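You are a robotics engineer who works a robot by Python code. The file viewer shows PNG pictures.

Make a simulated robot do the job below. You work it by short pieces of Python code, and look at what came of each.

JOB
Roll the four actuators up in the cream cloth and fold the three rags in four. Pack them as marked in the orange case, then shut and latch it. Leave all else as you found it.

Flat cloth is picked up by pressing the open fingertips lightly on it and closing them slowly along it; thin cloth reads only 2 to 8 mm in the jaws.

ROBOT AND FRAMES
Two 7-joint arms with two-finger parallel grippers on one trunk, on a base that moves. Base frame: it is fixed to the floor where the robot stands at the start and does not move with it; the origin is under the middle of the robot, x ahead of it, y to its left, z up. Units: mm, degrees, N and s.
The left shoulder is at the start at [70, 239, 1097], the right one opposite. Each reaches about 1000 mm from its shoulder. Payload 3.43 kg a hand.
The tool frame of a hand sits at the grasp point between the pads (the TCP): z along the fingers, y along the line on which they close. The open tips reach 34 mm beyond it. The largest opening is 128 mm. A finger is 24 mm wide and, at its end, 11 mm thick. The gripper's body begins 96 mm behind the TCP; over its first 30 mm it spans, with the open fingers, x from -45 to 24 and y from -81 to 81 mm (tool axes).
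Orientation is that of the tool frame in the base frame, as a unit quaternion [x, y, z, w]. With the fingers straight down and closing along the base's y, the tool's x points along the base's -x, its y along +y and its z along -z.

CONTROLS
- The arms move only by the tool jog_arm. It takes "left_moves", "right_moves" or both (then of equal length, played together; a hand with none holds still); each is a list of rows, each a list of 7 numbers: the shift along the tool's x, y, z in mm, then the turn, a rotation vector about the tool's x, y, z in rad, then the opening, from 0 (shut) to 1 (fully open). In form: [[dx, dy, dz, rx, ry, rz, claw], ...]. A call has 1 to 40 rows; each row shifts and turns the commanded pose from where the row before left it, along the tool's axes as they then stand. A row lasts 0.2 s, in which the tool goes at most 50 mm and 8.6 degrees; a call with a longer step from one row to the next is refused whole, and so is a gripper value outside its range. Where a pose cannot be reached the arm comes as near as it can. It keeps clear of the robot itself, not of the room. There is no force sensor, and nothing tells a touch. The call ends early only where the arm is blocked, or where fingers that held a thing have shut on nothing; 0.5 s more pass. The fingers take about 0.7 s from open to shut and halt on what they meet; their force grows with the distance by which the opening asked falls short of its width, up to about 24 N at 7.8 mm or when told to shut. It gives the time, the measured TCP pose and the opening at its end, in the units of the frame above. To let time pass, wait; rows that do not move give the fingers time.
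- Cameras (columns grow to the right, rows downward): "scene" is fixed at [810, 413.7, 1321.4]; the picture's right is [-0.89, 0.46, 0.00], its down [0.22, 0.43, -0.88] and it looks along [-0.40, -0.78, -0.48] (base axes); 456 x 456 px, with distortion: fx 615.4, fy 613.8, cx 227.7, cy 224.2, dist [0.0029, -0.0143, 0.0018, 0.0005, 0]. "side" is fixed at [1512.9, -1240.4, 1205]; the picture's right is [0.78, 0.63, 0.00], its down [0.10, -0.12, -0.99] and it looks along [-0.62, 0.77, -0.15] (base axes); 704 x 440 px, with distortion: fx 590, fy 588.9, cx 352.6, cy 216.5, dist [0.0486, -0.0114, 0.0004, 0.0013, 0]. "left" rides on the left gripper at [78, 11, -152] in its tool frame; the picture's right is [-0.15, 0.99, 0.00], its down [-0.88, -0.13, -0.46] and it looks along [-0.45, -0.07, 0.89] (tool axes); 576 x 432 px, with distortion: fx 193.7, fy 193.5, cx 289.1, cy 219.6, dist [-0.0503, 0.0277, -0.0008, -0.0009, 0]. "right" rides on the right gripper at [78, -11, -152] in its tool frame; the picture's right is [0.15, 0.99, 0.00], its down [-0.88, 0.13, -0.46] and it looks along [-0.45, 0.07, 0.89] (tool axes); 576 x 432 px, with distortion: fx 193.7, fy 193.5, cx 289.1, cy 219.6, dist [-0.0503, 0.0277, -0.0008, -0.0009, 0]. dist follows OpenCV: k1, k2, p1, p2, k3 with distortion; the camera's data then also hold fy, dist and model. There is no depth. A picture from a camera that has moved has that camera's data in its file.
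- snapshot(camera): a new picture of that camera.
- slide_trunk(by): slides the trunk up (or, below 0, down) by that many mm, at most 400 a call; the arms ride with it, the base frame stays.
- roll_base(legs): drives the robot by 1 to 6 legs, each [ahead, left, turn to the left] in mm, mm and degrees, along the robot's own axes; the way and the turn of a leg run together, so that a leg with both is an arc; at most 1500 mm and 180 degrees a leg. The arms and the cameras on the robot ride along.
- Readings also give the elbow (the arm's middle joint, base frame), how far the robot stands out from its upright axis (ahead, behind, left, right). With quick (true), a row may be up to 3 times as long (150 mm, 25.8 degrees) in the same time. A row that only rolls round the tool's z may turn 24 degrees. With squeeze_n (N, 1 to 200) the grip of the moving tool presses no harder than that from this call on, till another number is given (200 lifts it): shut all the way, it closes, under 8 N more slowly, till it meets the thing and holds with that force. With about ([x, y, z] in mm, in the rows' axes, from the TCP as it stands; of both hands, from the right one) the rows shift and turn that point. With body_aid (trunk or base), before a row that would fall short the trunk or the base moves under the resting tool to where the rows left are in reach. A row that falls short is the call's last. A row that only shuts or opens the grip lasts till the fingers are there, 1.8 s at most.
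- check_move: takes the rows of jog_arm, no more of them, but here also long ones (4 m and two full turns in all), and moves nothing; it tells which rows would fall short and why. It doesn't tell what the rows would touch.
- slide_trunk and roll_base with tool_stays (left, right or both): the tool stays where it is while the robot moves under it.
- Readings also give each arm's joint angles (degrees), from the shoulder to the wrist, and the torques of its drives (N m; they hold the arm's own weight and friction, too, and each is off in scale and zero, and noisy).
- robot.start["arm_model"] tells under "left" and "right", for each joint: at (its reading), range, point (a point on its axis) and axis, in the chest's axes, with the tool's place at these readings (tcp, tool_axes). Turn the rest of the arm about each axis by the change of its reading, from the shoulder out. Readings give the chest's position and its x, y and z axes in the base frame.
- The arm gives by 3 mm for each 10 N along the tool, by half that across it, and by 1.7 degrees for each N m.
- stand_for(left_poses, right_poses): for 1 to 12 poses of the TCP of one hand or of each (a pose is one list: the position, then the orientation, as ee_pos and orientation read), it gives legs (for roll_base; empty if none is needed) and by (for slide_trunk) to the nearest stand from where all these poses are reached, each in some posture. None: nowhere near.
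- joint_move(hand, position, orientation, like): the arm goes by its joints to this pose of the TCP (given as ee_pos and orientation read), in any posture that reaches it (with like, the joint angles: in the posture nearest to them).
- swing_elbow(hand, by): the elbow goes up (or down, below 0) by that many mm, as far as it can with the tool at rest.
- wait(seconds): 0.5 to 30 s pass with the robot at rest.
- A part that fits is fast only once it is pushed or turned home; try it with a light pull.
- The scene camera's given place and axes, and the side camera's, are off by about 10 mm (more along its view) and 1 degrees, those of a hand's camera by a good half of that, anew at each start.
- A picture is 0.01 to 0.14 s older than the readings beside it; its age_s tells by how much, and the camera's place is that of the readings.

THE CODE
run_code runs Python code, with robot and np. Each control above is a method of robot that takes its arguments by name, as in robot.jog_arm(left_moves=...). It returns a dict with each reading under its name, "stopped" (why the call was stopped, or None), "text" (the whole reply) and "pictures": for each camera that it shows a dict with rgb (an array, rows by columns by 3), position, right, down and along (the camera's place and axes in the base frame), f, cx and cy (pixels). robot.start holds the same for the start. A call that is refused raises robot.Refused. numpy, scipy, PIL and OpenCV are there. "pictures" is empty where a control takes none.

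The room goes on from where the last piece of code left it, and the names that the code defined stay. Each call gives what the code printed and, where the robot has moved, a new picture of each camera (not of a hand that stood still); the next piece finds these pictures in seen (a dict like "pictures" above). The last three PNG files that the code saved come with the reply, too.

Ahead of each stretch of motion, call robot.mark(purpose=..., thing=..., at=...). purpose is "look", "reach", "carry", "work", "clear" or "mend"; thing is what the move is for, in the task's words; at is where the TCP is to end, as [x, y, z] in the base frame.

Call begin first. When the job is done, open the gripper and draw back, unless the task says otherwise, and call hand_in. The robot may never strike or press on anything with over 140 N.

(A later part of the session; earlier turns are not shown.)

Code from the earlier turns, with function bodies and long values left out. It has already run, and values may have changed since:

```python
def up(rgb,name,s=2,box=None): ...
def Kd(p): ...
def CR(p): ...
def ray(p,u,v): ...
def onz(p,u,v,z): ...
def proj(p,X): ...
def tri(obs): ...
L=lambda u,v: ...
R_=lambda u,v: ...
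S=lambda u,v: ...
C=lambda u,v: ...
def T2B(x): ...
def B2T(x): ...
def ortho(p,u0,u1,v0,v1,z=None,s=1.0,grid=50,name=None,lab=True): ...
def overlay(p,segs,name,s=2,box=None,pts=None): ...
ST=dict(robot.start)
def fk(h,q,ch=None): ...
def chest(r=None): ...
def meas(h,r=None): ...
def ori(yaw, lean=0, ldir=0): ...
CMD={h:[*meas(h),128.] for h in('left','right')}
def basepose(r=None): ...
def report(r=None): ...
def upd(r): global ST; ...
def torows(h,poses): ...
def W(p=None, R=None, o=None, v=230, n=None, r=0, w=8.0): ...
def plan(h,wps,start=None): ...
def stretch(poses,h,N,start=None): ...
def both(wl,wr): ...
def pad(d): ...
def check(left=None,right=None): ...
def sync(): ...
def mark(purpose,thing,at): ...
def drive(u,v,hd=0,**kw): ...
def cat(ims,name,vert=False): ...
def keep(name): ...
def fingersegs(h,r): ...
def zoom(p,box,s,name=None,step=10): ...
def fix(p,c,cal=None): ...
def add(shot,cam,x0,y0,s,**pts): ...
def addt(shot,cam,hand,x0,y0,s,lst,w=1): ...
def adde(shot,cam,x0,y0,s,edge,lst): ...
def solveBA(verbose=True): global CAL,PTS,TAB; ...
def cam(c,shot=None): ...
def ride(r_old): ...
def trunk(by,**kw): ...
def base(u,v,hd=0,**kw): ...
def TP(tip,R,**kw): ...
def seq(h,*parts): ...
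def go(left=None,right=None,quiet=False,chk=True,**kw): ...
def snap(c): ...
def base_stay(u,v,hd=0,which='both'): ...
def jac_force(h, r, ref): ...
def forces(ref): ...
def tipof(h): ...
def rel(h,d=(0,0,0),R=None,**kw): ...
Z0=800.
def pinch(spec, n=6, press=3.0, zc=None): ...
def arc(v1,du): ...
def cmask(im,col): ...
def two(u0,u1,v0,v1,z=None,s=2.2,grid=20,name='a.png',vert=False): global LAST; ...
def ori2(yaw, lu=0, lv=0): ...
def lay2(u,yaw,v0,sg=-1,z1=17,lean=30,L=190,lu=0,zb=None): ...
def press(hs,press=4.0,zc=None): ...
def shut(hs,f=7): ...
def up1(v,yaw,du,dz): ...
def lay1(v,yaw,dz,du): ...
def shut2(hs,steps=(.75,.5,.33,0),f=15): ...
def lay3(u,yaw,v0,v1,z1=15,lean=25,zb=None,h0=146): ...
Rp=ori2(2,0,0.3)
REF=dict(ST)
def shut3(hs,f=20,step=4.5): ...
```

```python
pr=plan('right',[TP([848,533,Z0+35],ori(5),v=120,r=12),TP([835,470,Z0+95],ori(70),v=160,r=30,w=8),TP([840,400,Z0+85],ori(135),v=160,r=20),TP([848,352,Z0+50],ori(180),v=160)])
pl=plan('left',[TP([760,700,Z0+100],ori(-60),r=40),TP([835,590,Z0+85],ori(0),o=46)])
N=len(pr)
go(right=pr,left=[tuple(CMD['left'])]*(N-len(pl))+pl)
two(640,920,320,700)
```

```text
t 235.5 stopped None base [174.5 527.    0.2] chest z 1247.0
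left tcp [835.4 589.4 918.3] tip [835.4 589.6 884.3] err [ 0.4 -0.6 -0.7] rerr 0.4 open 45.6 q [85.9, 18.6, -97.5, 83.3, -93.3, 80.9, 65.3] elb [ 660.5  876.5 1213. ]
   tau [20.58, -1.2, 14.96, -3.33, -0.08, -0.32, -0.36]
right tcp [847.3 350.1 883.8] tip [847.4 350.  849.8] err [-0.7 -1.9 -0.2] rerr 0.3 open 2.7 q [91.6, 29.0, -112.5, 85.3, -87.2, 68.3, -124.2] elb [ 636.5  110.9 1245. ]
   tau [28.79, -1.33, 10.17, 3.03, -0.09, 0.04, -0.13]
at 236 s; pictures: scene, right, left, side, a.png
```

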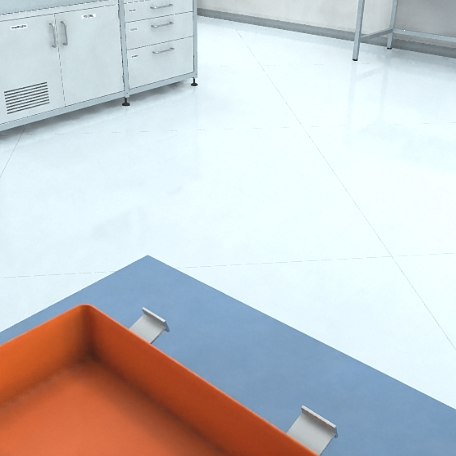

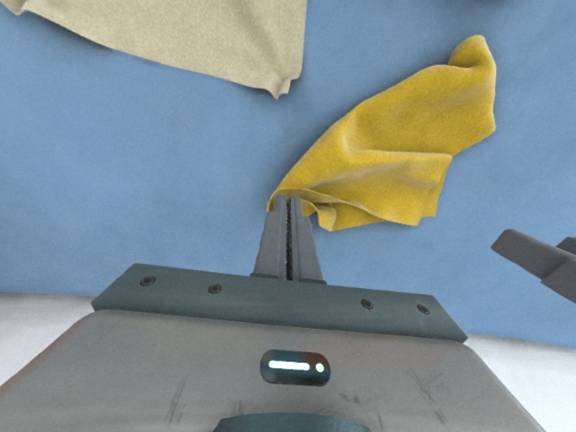

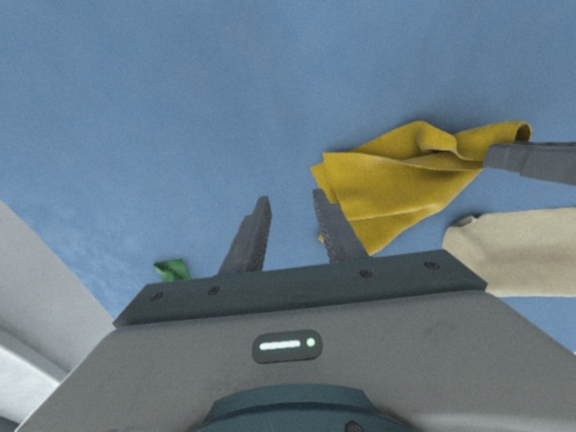

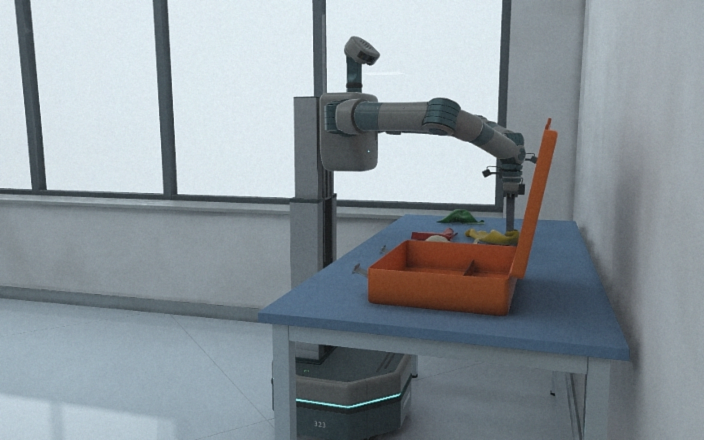

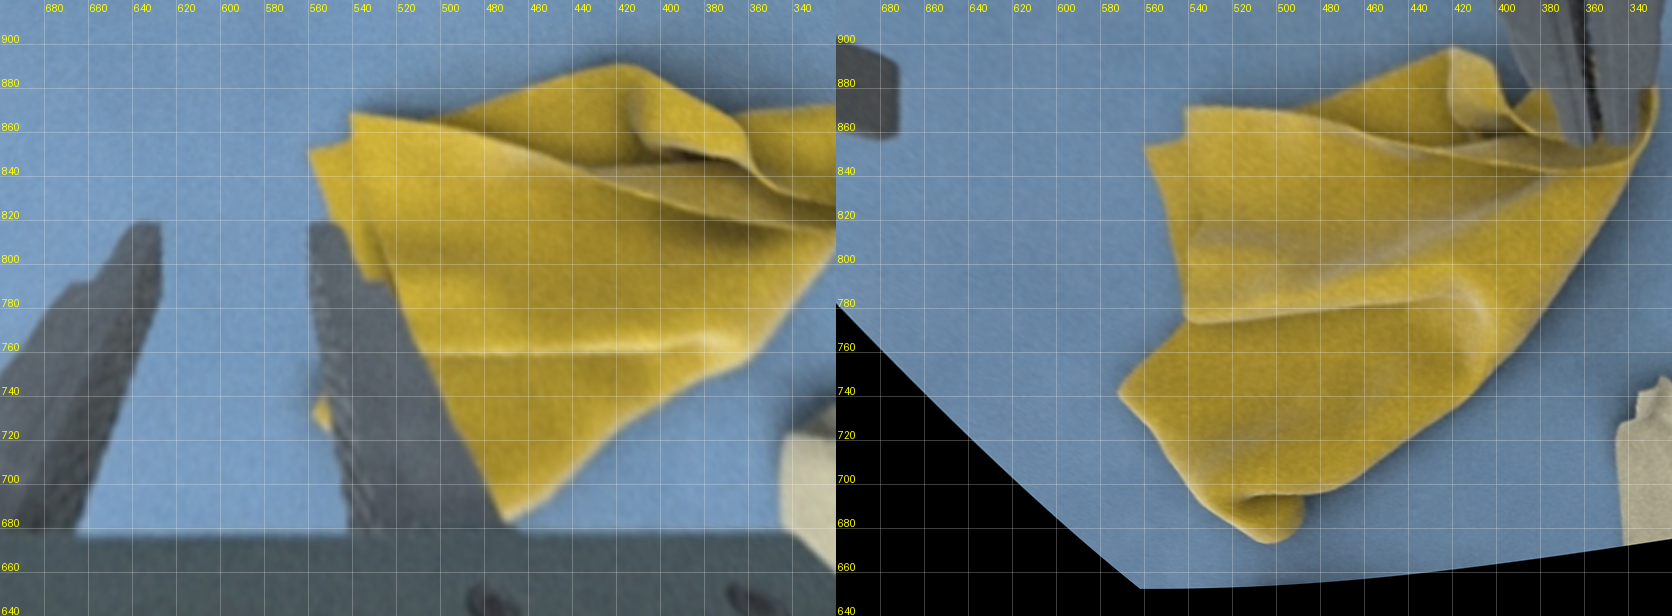

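```python
zoom(LAST['right'],(255,20,515,245),6,'a.png')
zoom(LAST['left'],(295,105,555,270),6,'b.png')
zoom(snap('side'),(450,210,540,255),14,'c.png')
```

```text
at 236 s; pictures: a.png, b.png, c.png
```

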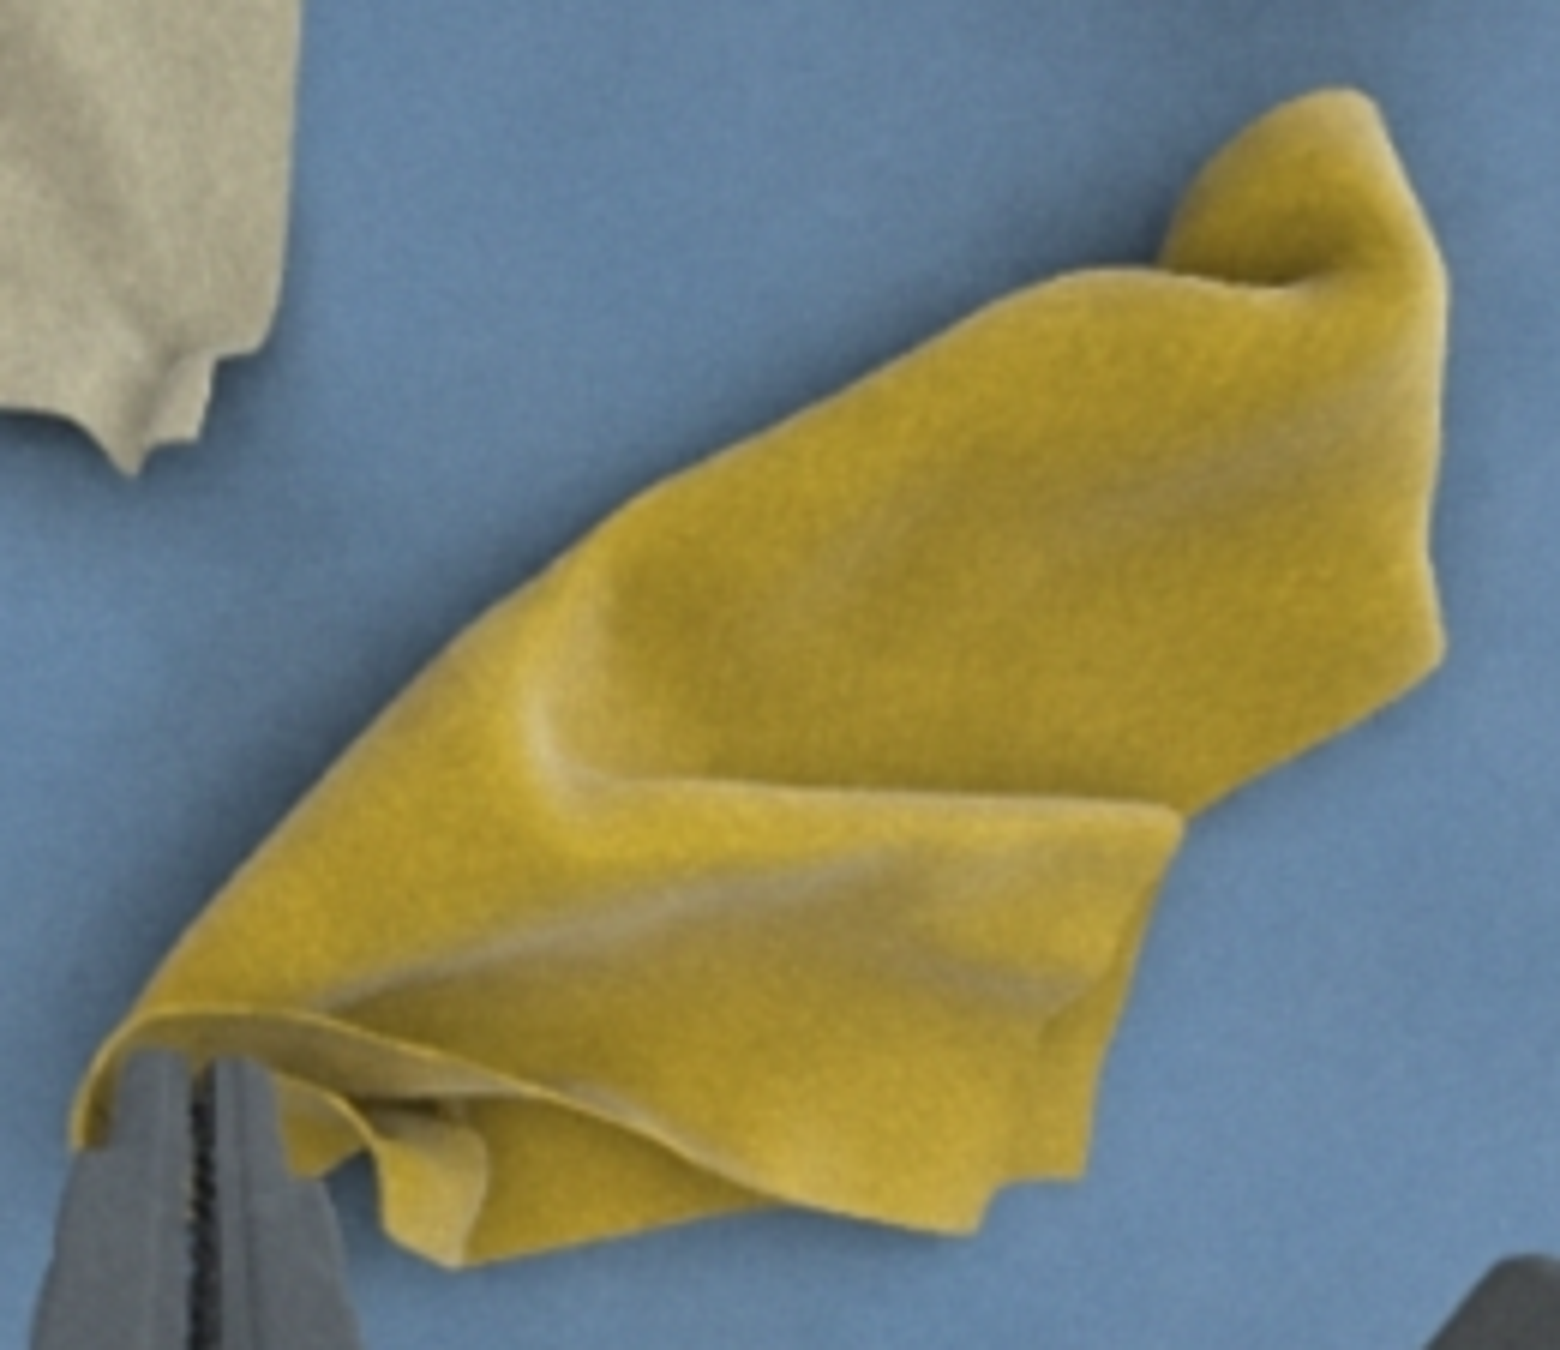

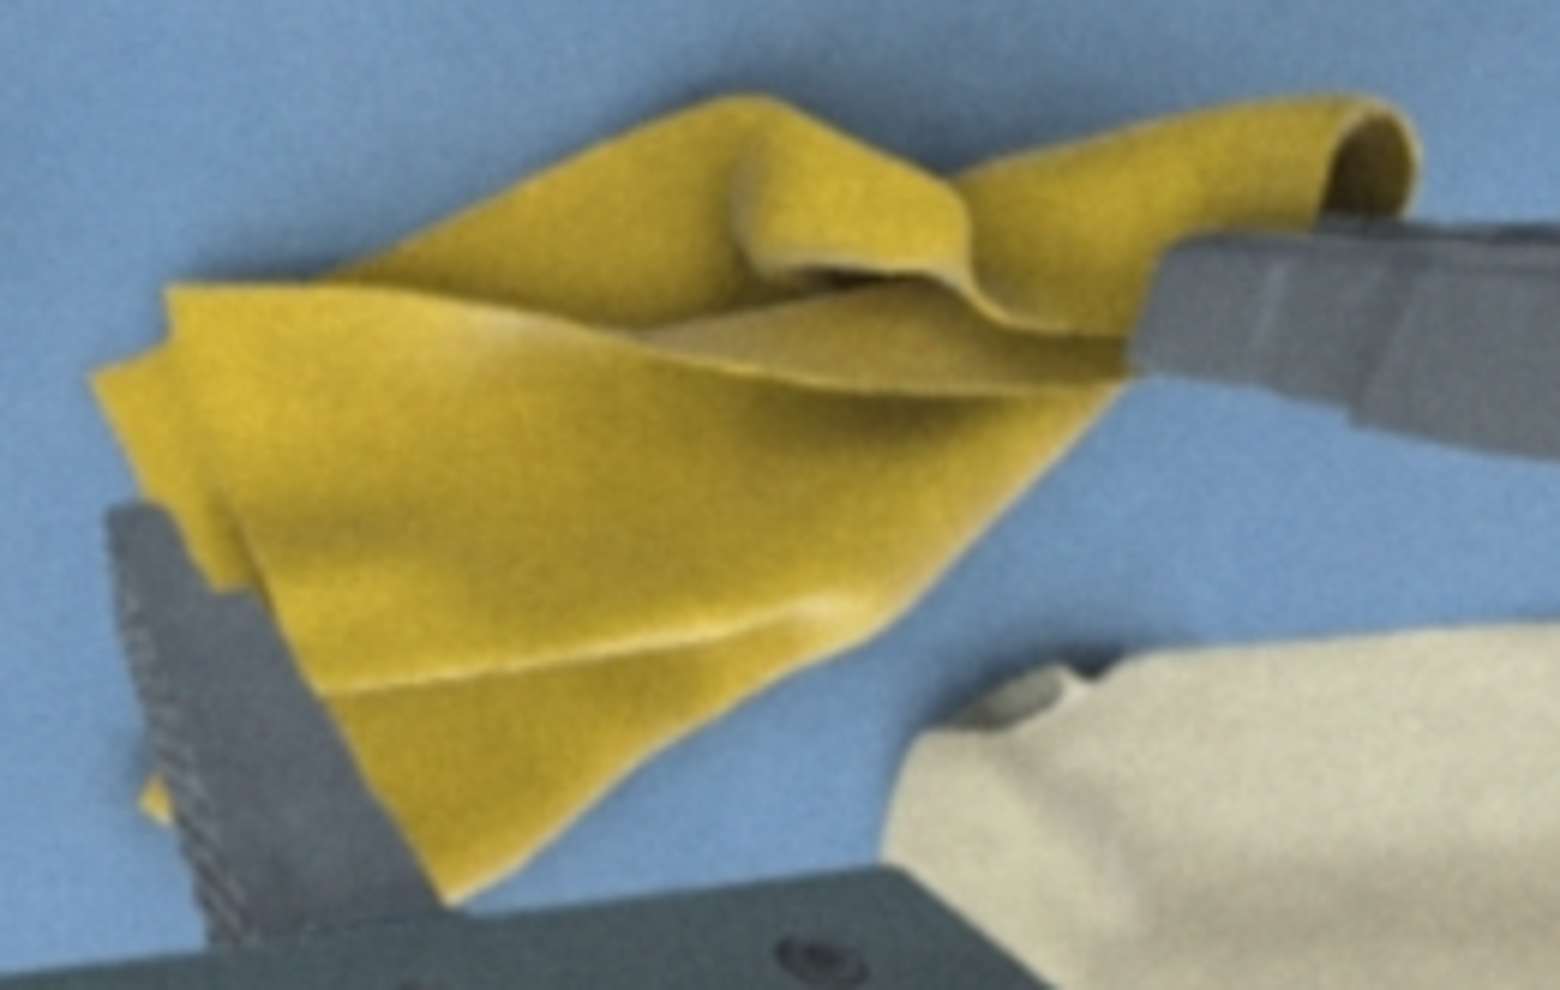

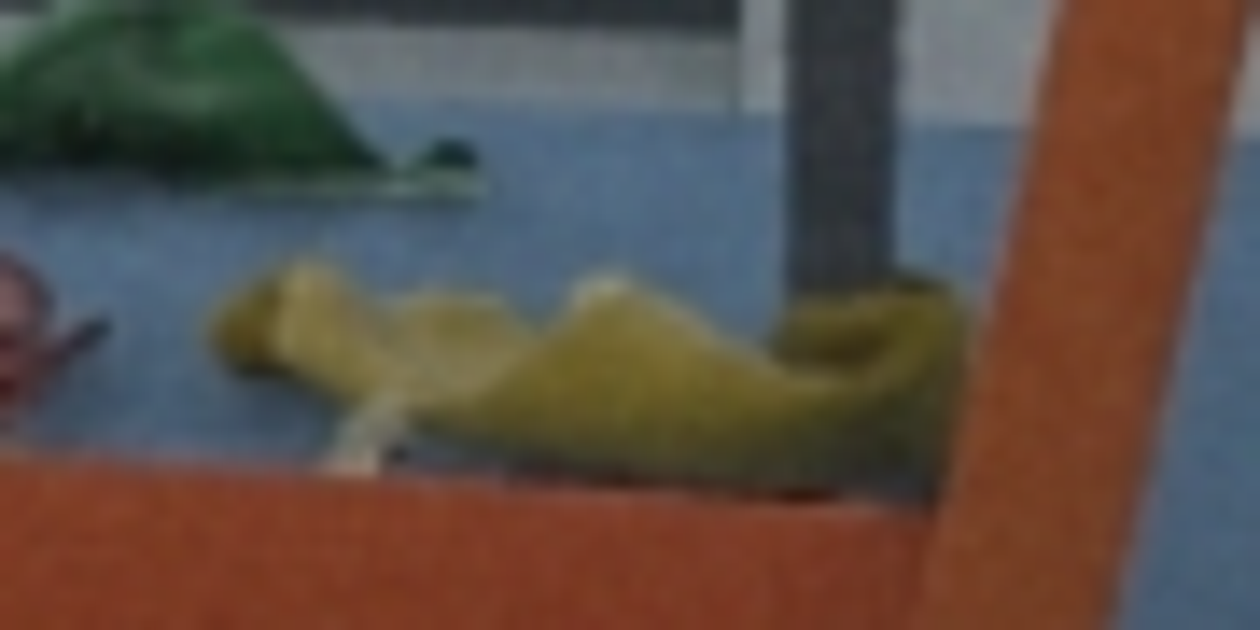

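```python
pr=[(CMD['right'][0]+np.array([0,-10,5])*k/13,ori(180-270*k/13),0.) for k in range(1,14)]
p0=CMD['right'][0].copy()
pr=[(p0,ori(180-270*k/13),0.) for k in range(1,14)]
go(right=pr)
two(640,920,320,700)
zoom(LAST['left'],(295,105,555,270),6,'b.png')
```

```text
t 239.6 stopped None base [174.5 527.    0.2] chest z 1246.0
left tcp [835.3 589.6 918. ] tip [835.3 589.7 884. ] err [ 0.3 -0.4 -1. ] rerr 0.3 open 45.6 q [85.9, 18.6, -97.5, 83.5, -93.4, 80.9, 65.4] elb [ 659.6  876.8 1213. ]
   tau [21.07, -1.17, 15.58, -2.95, 0.02, -0.41, -0.45]
right tcp [847.7 351.3 883.5] tip [847.7 351.4 849.5] err [-0.3 -0.7 -0.5] rerr 0.2 open 2.7 q [95.7, 27.1, -119.9, 85.1, -82.0, 63.1, 145.0] elb [ 640.7  121.1 1270. ]
   tau [29.11, -1.93, 9.79, 2.53, -0.12, 0.07, -0.01]
at 240 s; pictures: scene, right, side, a.png, b.png
```

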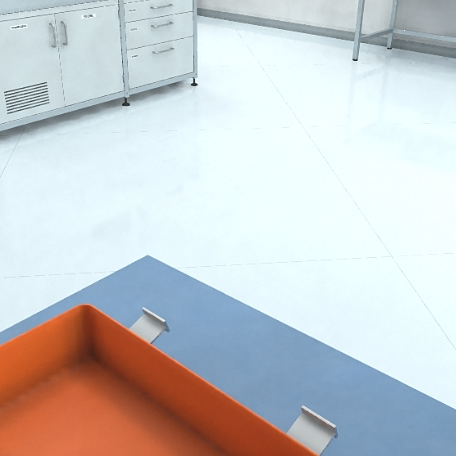

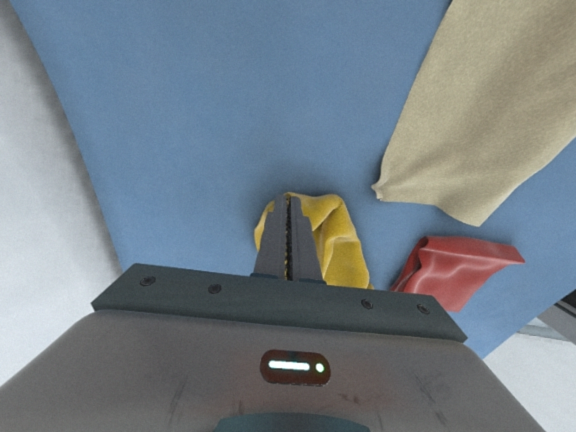

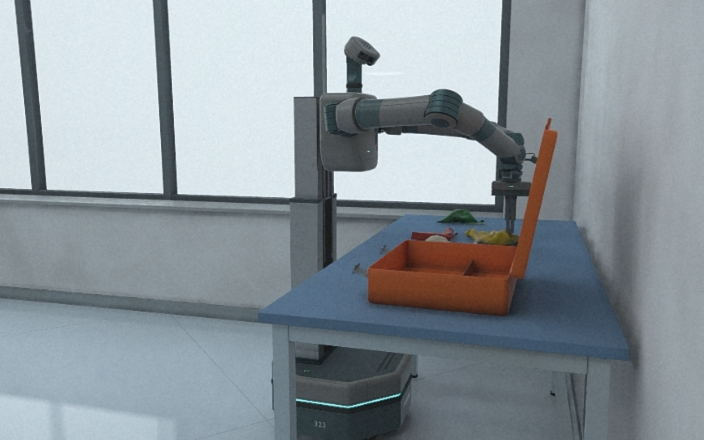

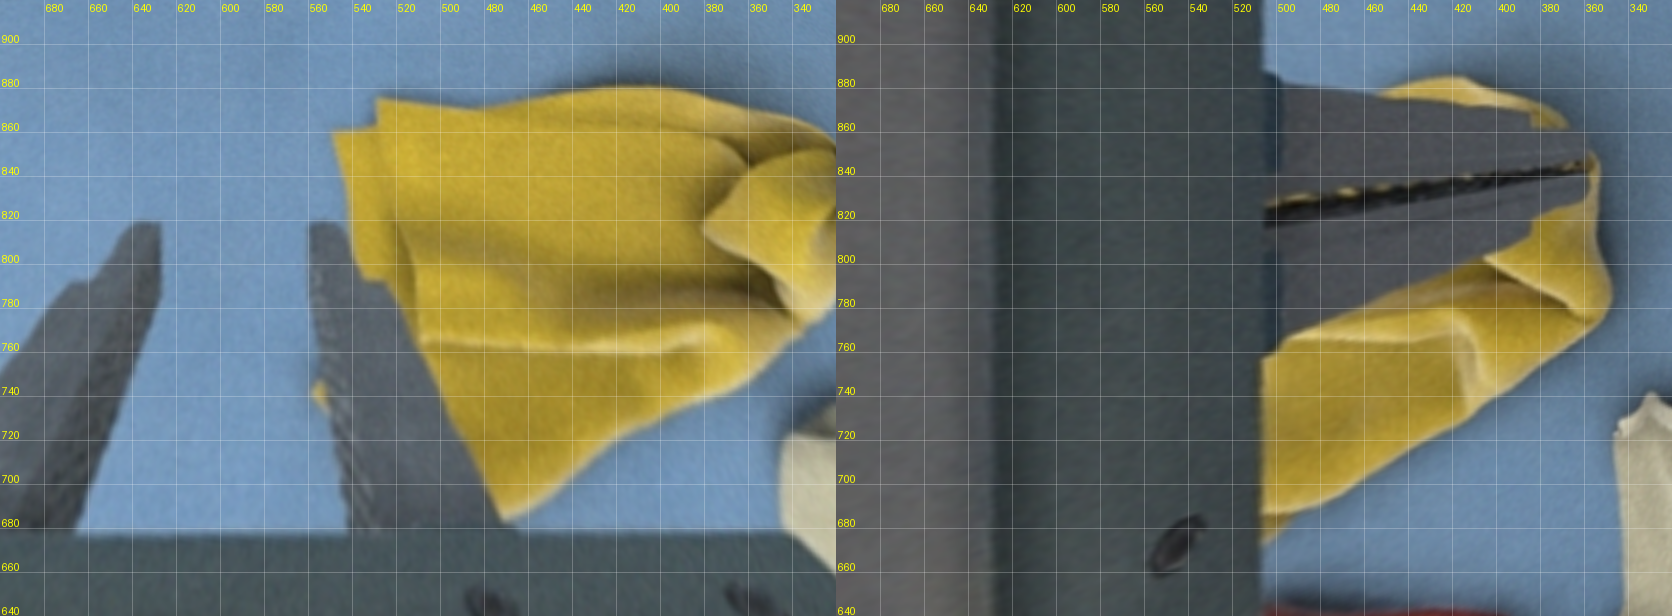

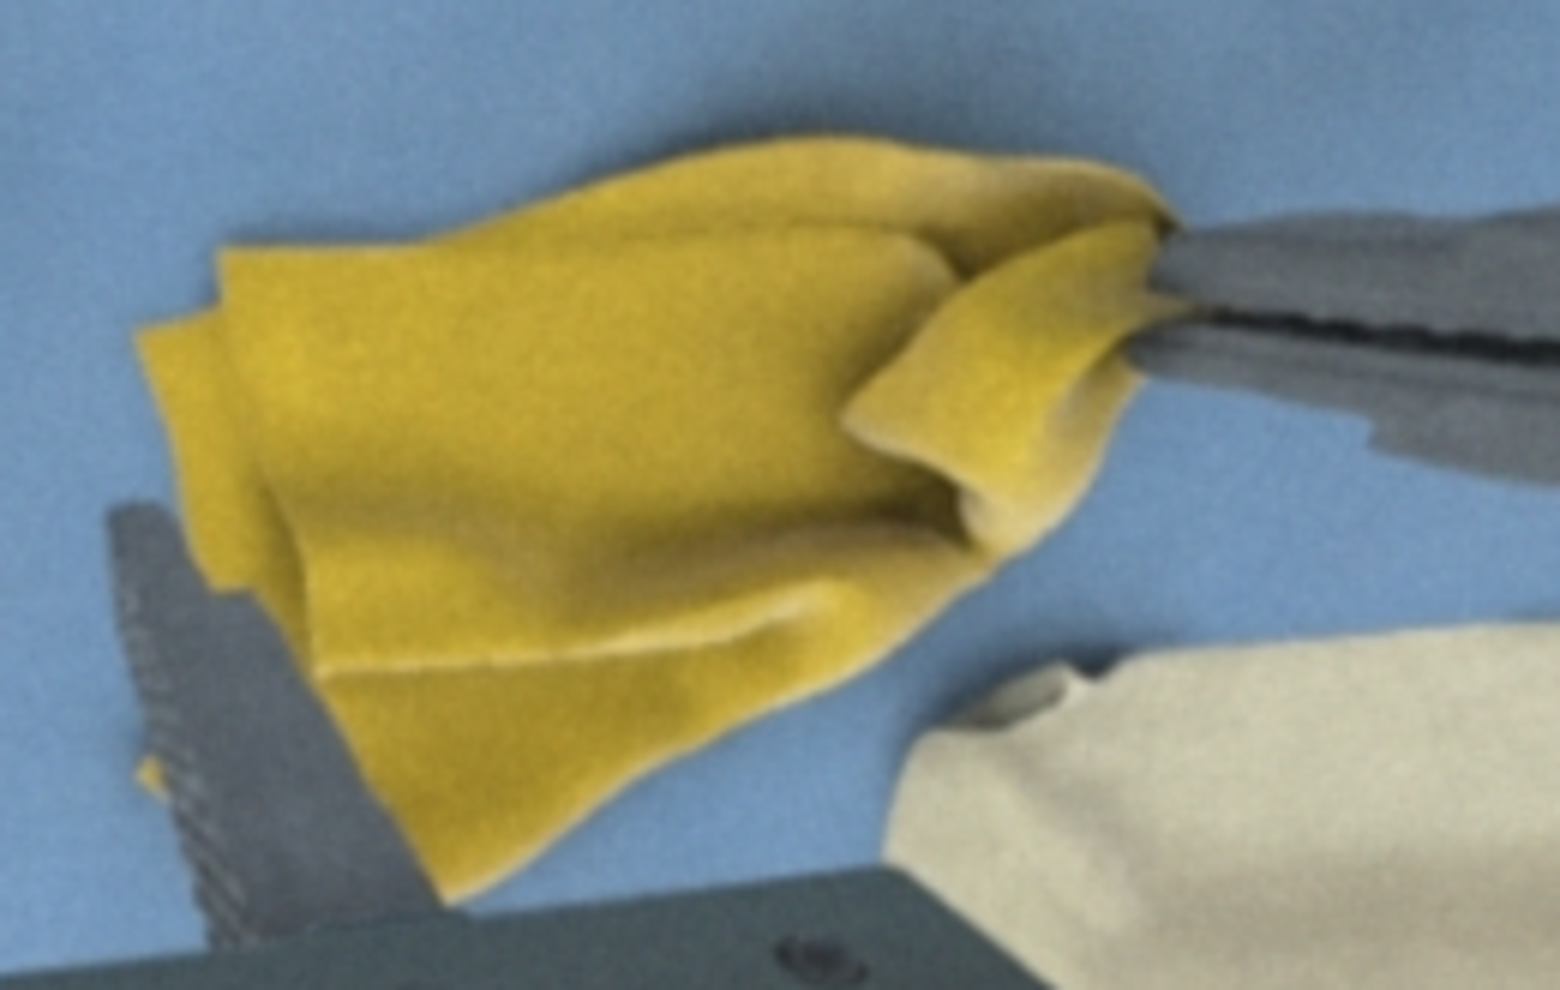

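```python
Rp=ori(4)
go(left=seq('left',[TP([866,503,Z0+30],Rp,v=200,r=12),TP([869,500,Z0+10],Rp,v=100)]),quiet=True); REF=dict(ST)
press(['left'],press=7.5,zc=802.2); forces(REF)
shut3(['left'])
a=zoom(snap('left'),(200,100,480,280),5,'b.png')
```

```text
F {'left': [0.3, 0.5, 12.2], 'right': [-0.1, -0.3, 0.8]}
t 246.8 stopped None base [174.6 527.    0.2] chest z 1246.1
left tcp [870.1 499.7 836.3] tip [870.3 499.7 802.3] err [ 1.1 -0.3  6.9] rerr 0.2 open 2.7 q [78.6, 3.0, -98.6, 59.8, -95.7, 76.2, 62.2] elb [ 665.5  760.7 1157. ]
   tau [14.16, -1.18, 5.97, -3.45, -0.07, -0.29, -0.48]
right tcp [846.9 351.1 883.9] tip [846.9 351.3 849.9] err [-1.1 -0.9 -0.1] rerr 0.4 open 2.7 q [95.6, 27.1, -119.8, 85.0, -81.9, 63.1, 145.0] elb [ 641.1  122.  1269. ]
   tau [30.04, -1.12, 9.42, 2.25, -0.21, 0.14, -0.03]
at 247 s; pictures: scene, left, side, b.png
```

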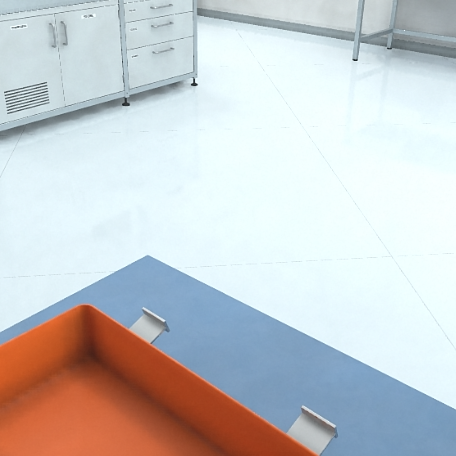

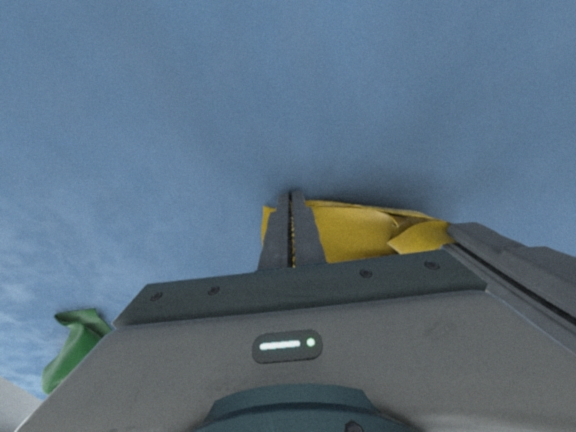

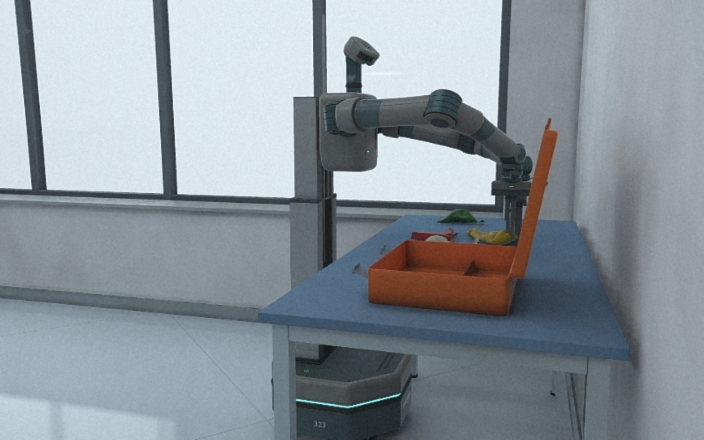

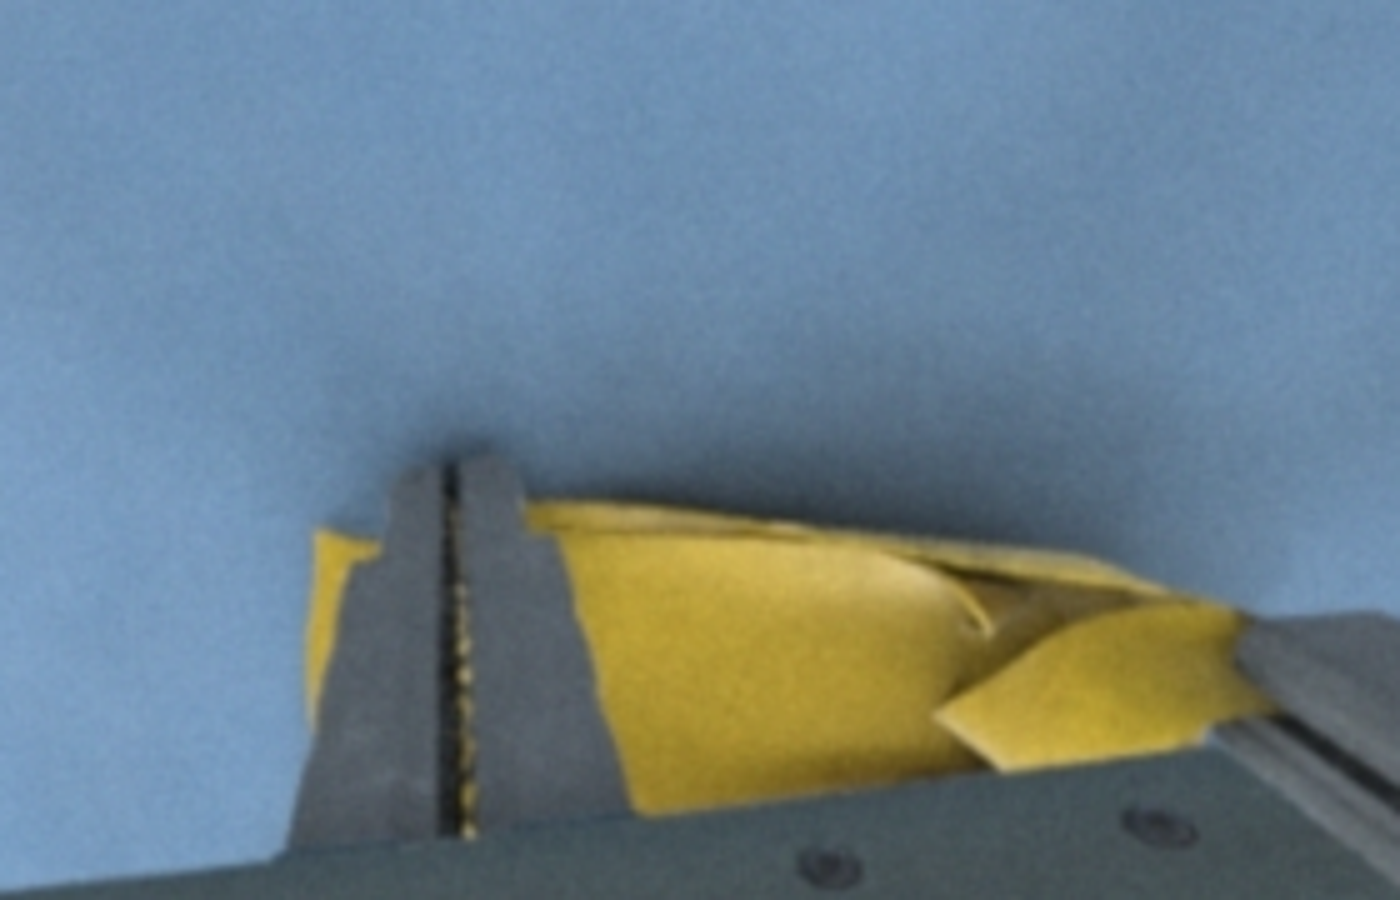

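```python
report()
pl=snap('left');pr=snap('right');ps=snap('side');pc=snap('scene')
from PIL import Image
Image.fromarray(pl['rgb']).resize((1152,864)).save('l.png')
Image.fromarray(pr['rgb']).resize((1152,864)).save('r.png')
Image.fromarray(ps['rgb']).resize((1408,880)).save('s.png')
```

```text
t 246.8 stopped None base [174.6 527.    0.2] chest z 1246.1
left tcp [870.1 499.7 836.3] tip [870.3 499.7 802.3] err [ 1.1 -0.3  6.9] rerr 0.2 open 2.7 q [78.6, 3.0, -98.6, 59.8, -95.7, 76.2, 62.2] elb [ 665.5  760.7 1157. ]
   tau [14.16, -1.18, 5.97, -3.45, -0.07, -0.29, -0.48]
right tcp [846.9 351.1 883.9] tip [846.9 351.3 849.9] err [-1.1 -0.9 -0.1] rerr 0.4 open 2.7 q [95.6, 27.1, -119.8, 85.0, -81.9, 63.1, 145.0] elb [ 641.1  122.  1269. ]
   tau [30.04, -1.12, 9.42, 2.25, -0.21, 0.14, -0.03]
at 247 s; pictures: l.png, r.png, s.png
```

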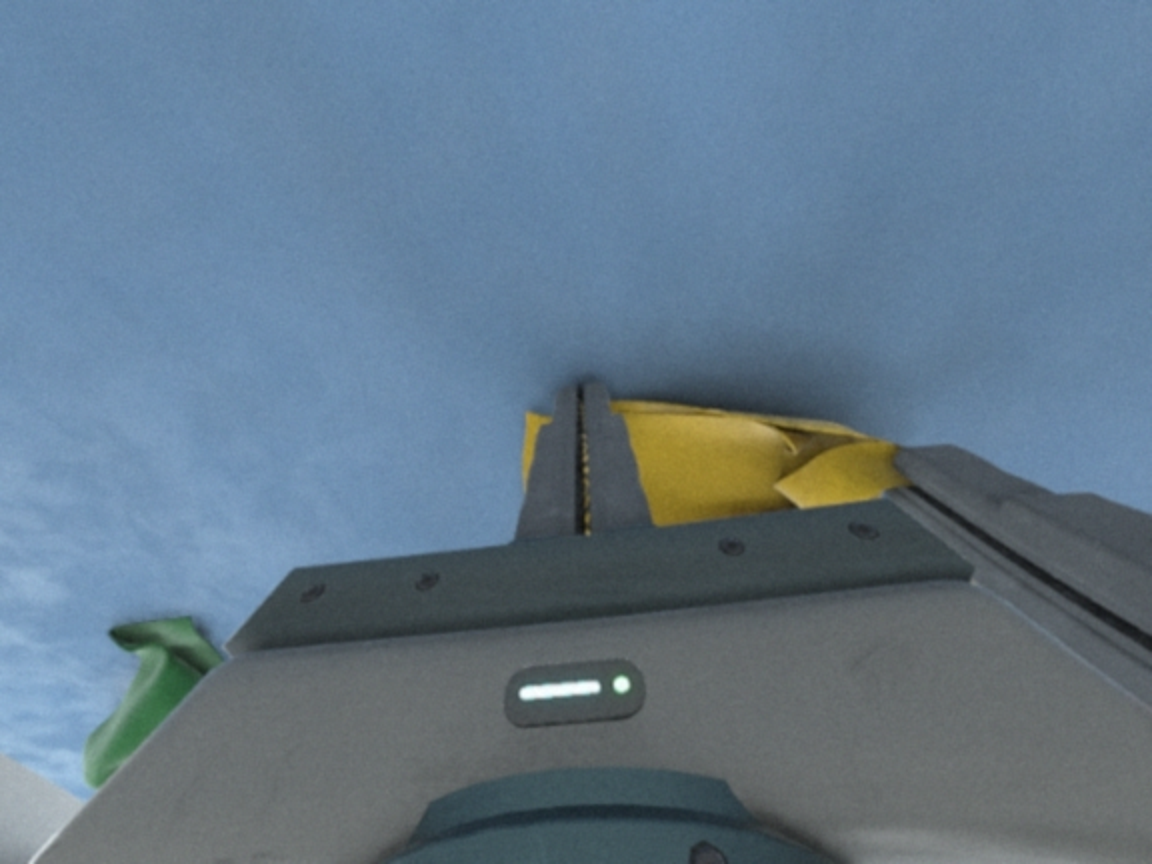

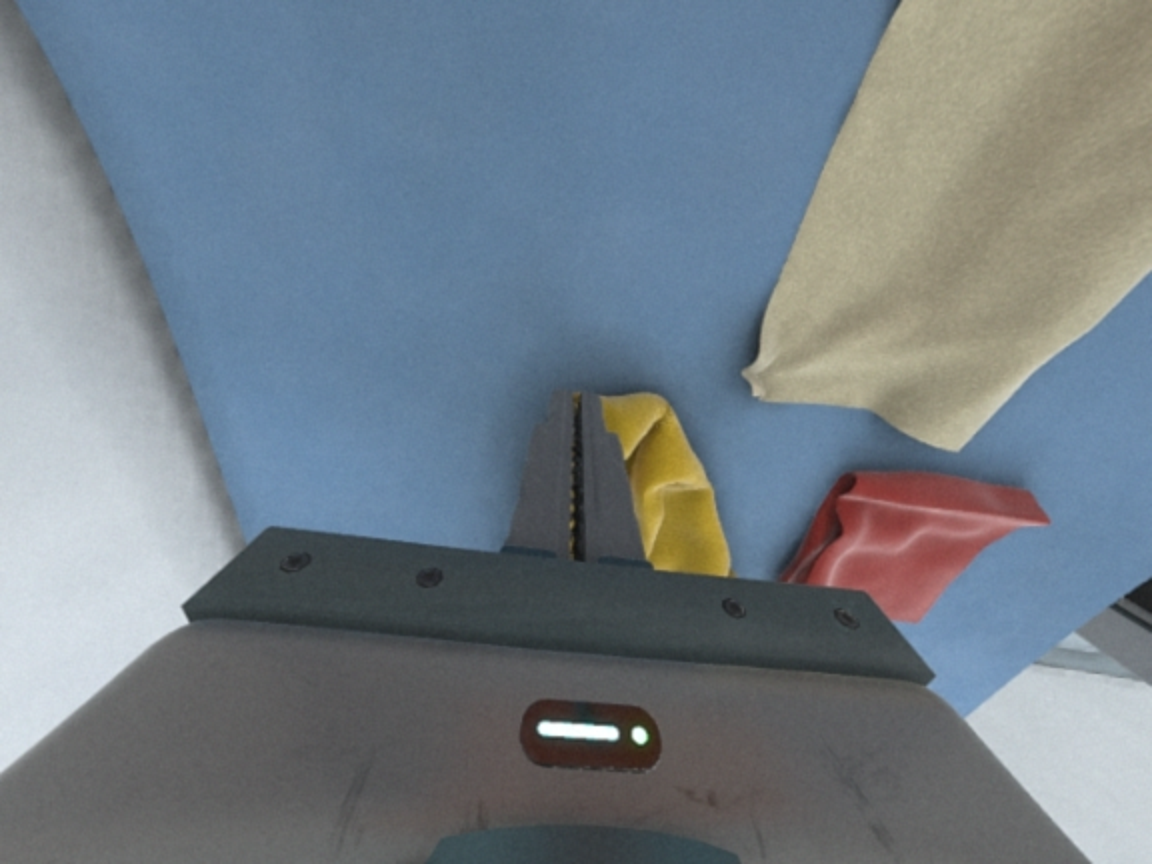

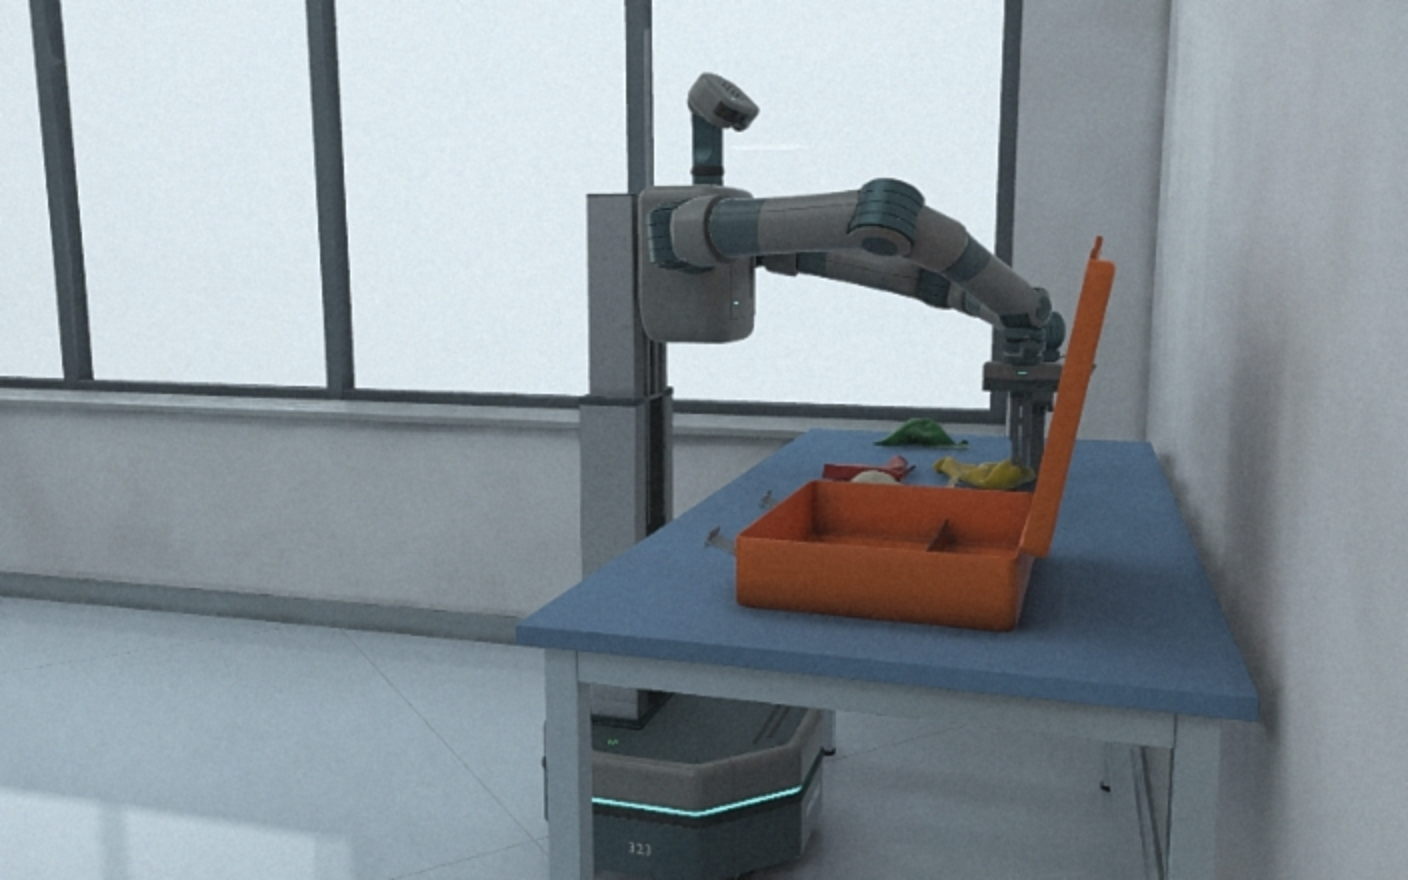

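```python
print(ori2(0,30,0).as_matrix()[:,2], ori2(0,0,25).as_matrix()[:,2], ori(0,30,0).as_matrix()[:,2])
print(robot.start['arm_model']['left'])
```

```text
[-0.5 -0.  -0.9] [ 0.  -0.4 -0.9] [-0.5 -0.  -0.9]
{'at': [100.92, 19.78, -75.53, 79.9, -82.81, 109.46, -117.4], 'range': [[-66.0, 170.0], [-23.0, 147.0], [-147.0, 147.0], [2.0, 144.0], [-164.0, 164.0], [-115.0, 115.0], [-172.0, 172.0]], 'point': [[64.9, 164.4, 0.5], [64.9, 240.6, 0.4], [183.6, 284.1, 23.8], [469.3, 355.9, 88.6], [543.8, 281.8, 128.9], [642.4, 90.1, 206.0], [642.8, 90.1, 151.0]], 'axis': [[0.0, -1.0, 0.001], [-0.194, 0.001, 0.981], [-0.9231, -0.3386, -0.1822], [0.2708, -0.2361, -0.9332], [-0.4307, 0.8373, -0.3368], [0.888, 0.4597, 0.0074], [-0.0083, 0.0, 1.0]], 'slides': [False, False, False, False, False, False, False], 'tcp': [644.3, 90.1, -30.0], 'tool_axes': [[-1.0, 0.0006, -0.0083], [0.0006, 1.0, 0.0], [0.0083, 0.0, -1.0]]}
at 247 s; pictures: none, as the robot has not moved
```

```python
mark('work','yellow rag',[720,550,1135])
wl=[TP([862,515,900],ori(4),v=150,r=40),TP([790,620,1040],ori2(0,0,0),v=170,r=60),TP([725,655,1112],ori2(0,20,0),v=150)]
wr=[TP([850,360,905],ori(-90),v=150,r=40),TP([790,420,1040],ori2(-90,0,0),v=170,r=60),TP([725,440,1112],ori2(-90,0,0),v=150)]
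def sync2(wl,wr,ns):
    for w,n in zip(wl,ns): w['n']=n
    for w,n in zip(wr,ns): w['n']=n
    return both(wl,wr)
d=sync2(wl,wr,[4,6,4])
for a,b in zip(d['left'],d['right']): print(np.linalg.norm((a[0]+34*a[1].as_matrix()[:,2])-(b[0]+34*b[1].as_matrix()[:,2])).round(),end=' ')
check(**d)
```

```text
157.0 155.0 155.0 157.0 163.0 170.0 178.0 185.0 192.0 198.0 203.0 208.0 211.0 215.0 14 rows: every row is in reach
at 247 s; pictures: scene, side
```

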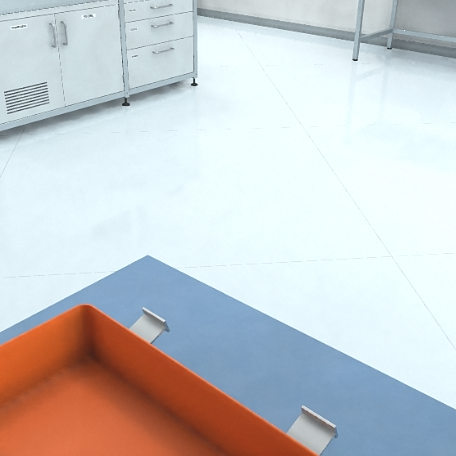

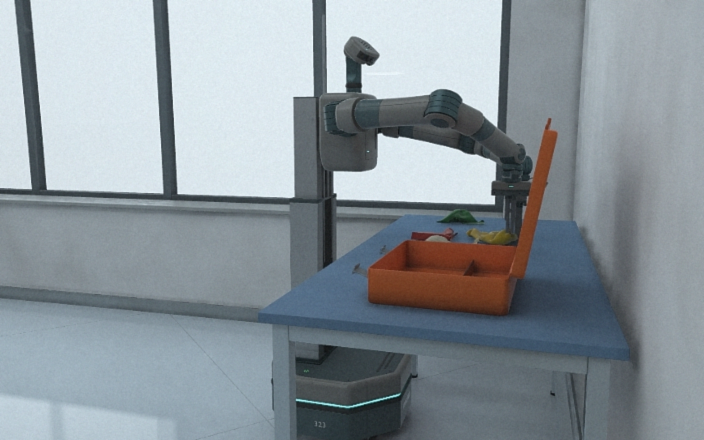

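```python
wl=[TP([862,515,900],ori(4),v=150,r=40),TP([790,620,1040],ori2(0,0,0),v=170,r=60),TP([715,655,1112],ori2(0,5,0),v=150)]
wr=[TP([850,360,905],ori(-90),v=150,r=40),TP([790,420,1040],ori2(-90,0,0),v=170,r=60),TP([715,440,1112],ori2(-90,0,0),v=150)]
d=sync2(wl,wr,[4,6,4])
go(**d)
def shots(side=(400,120,640,300),s=4):
    global LAST
    LAST={c:snap(c) for c in('left','right','side')}
    cat([Image.fromarray(LAST[c]['rgb']).resize((864,648),Image.BICUBIC) for c in('left','right')],'a.png')
    zoom(LAST['side'],side,s,'s.png')
shots()
```

```text
t 250.9 stopped None base [174.5 527.    0.2] chest z 1247.6
left tcp [ 717.1  655.9 1145. ] tip [ 714.2  656.  1111.1] err [-0.8  0.9 -0.9] rerr 0.3 open 2.3 q [103.1, 31.8, -86.6, 106.1, -71.9, 98.1, 75.9] elb [ 615.6  968.8 1336. ]
   tau [18.31, -1.79, 14.9, -4.85, 0.13, -0.31, -0.38]
right tcp [ 713.8  439.9 1146. ] tip [ 713.6  439.8 1112. ] err [-1.2 -0.1  0. ] rerr 0.3 open 2.7 q [120.4, 26.7, -108.7, 108.8, -65.4, 78.4, 165.3] elb [ 594.2  126.4 1440. ]
   tau [25.2, -1.77, 9.75, 0.55, -0.12, -0.07, 0.02]
at 251 s; pictures: scene, right, left, side, a.png, s.png
```

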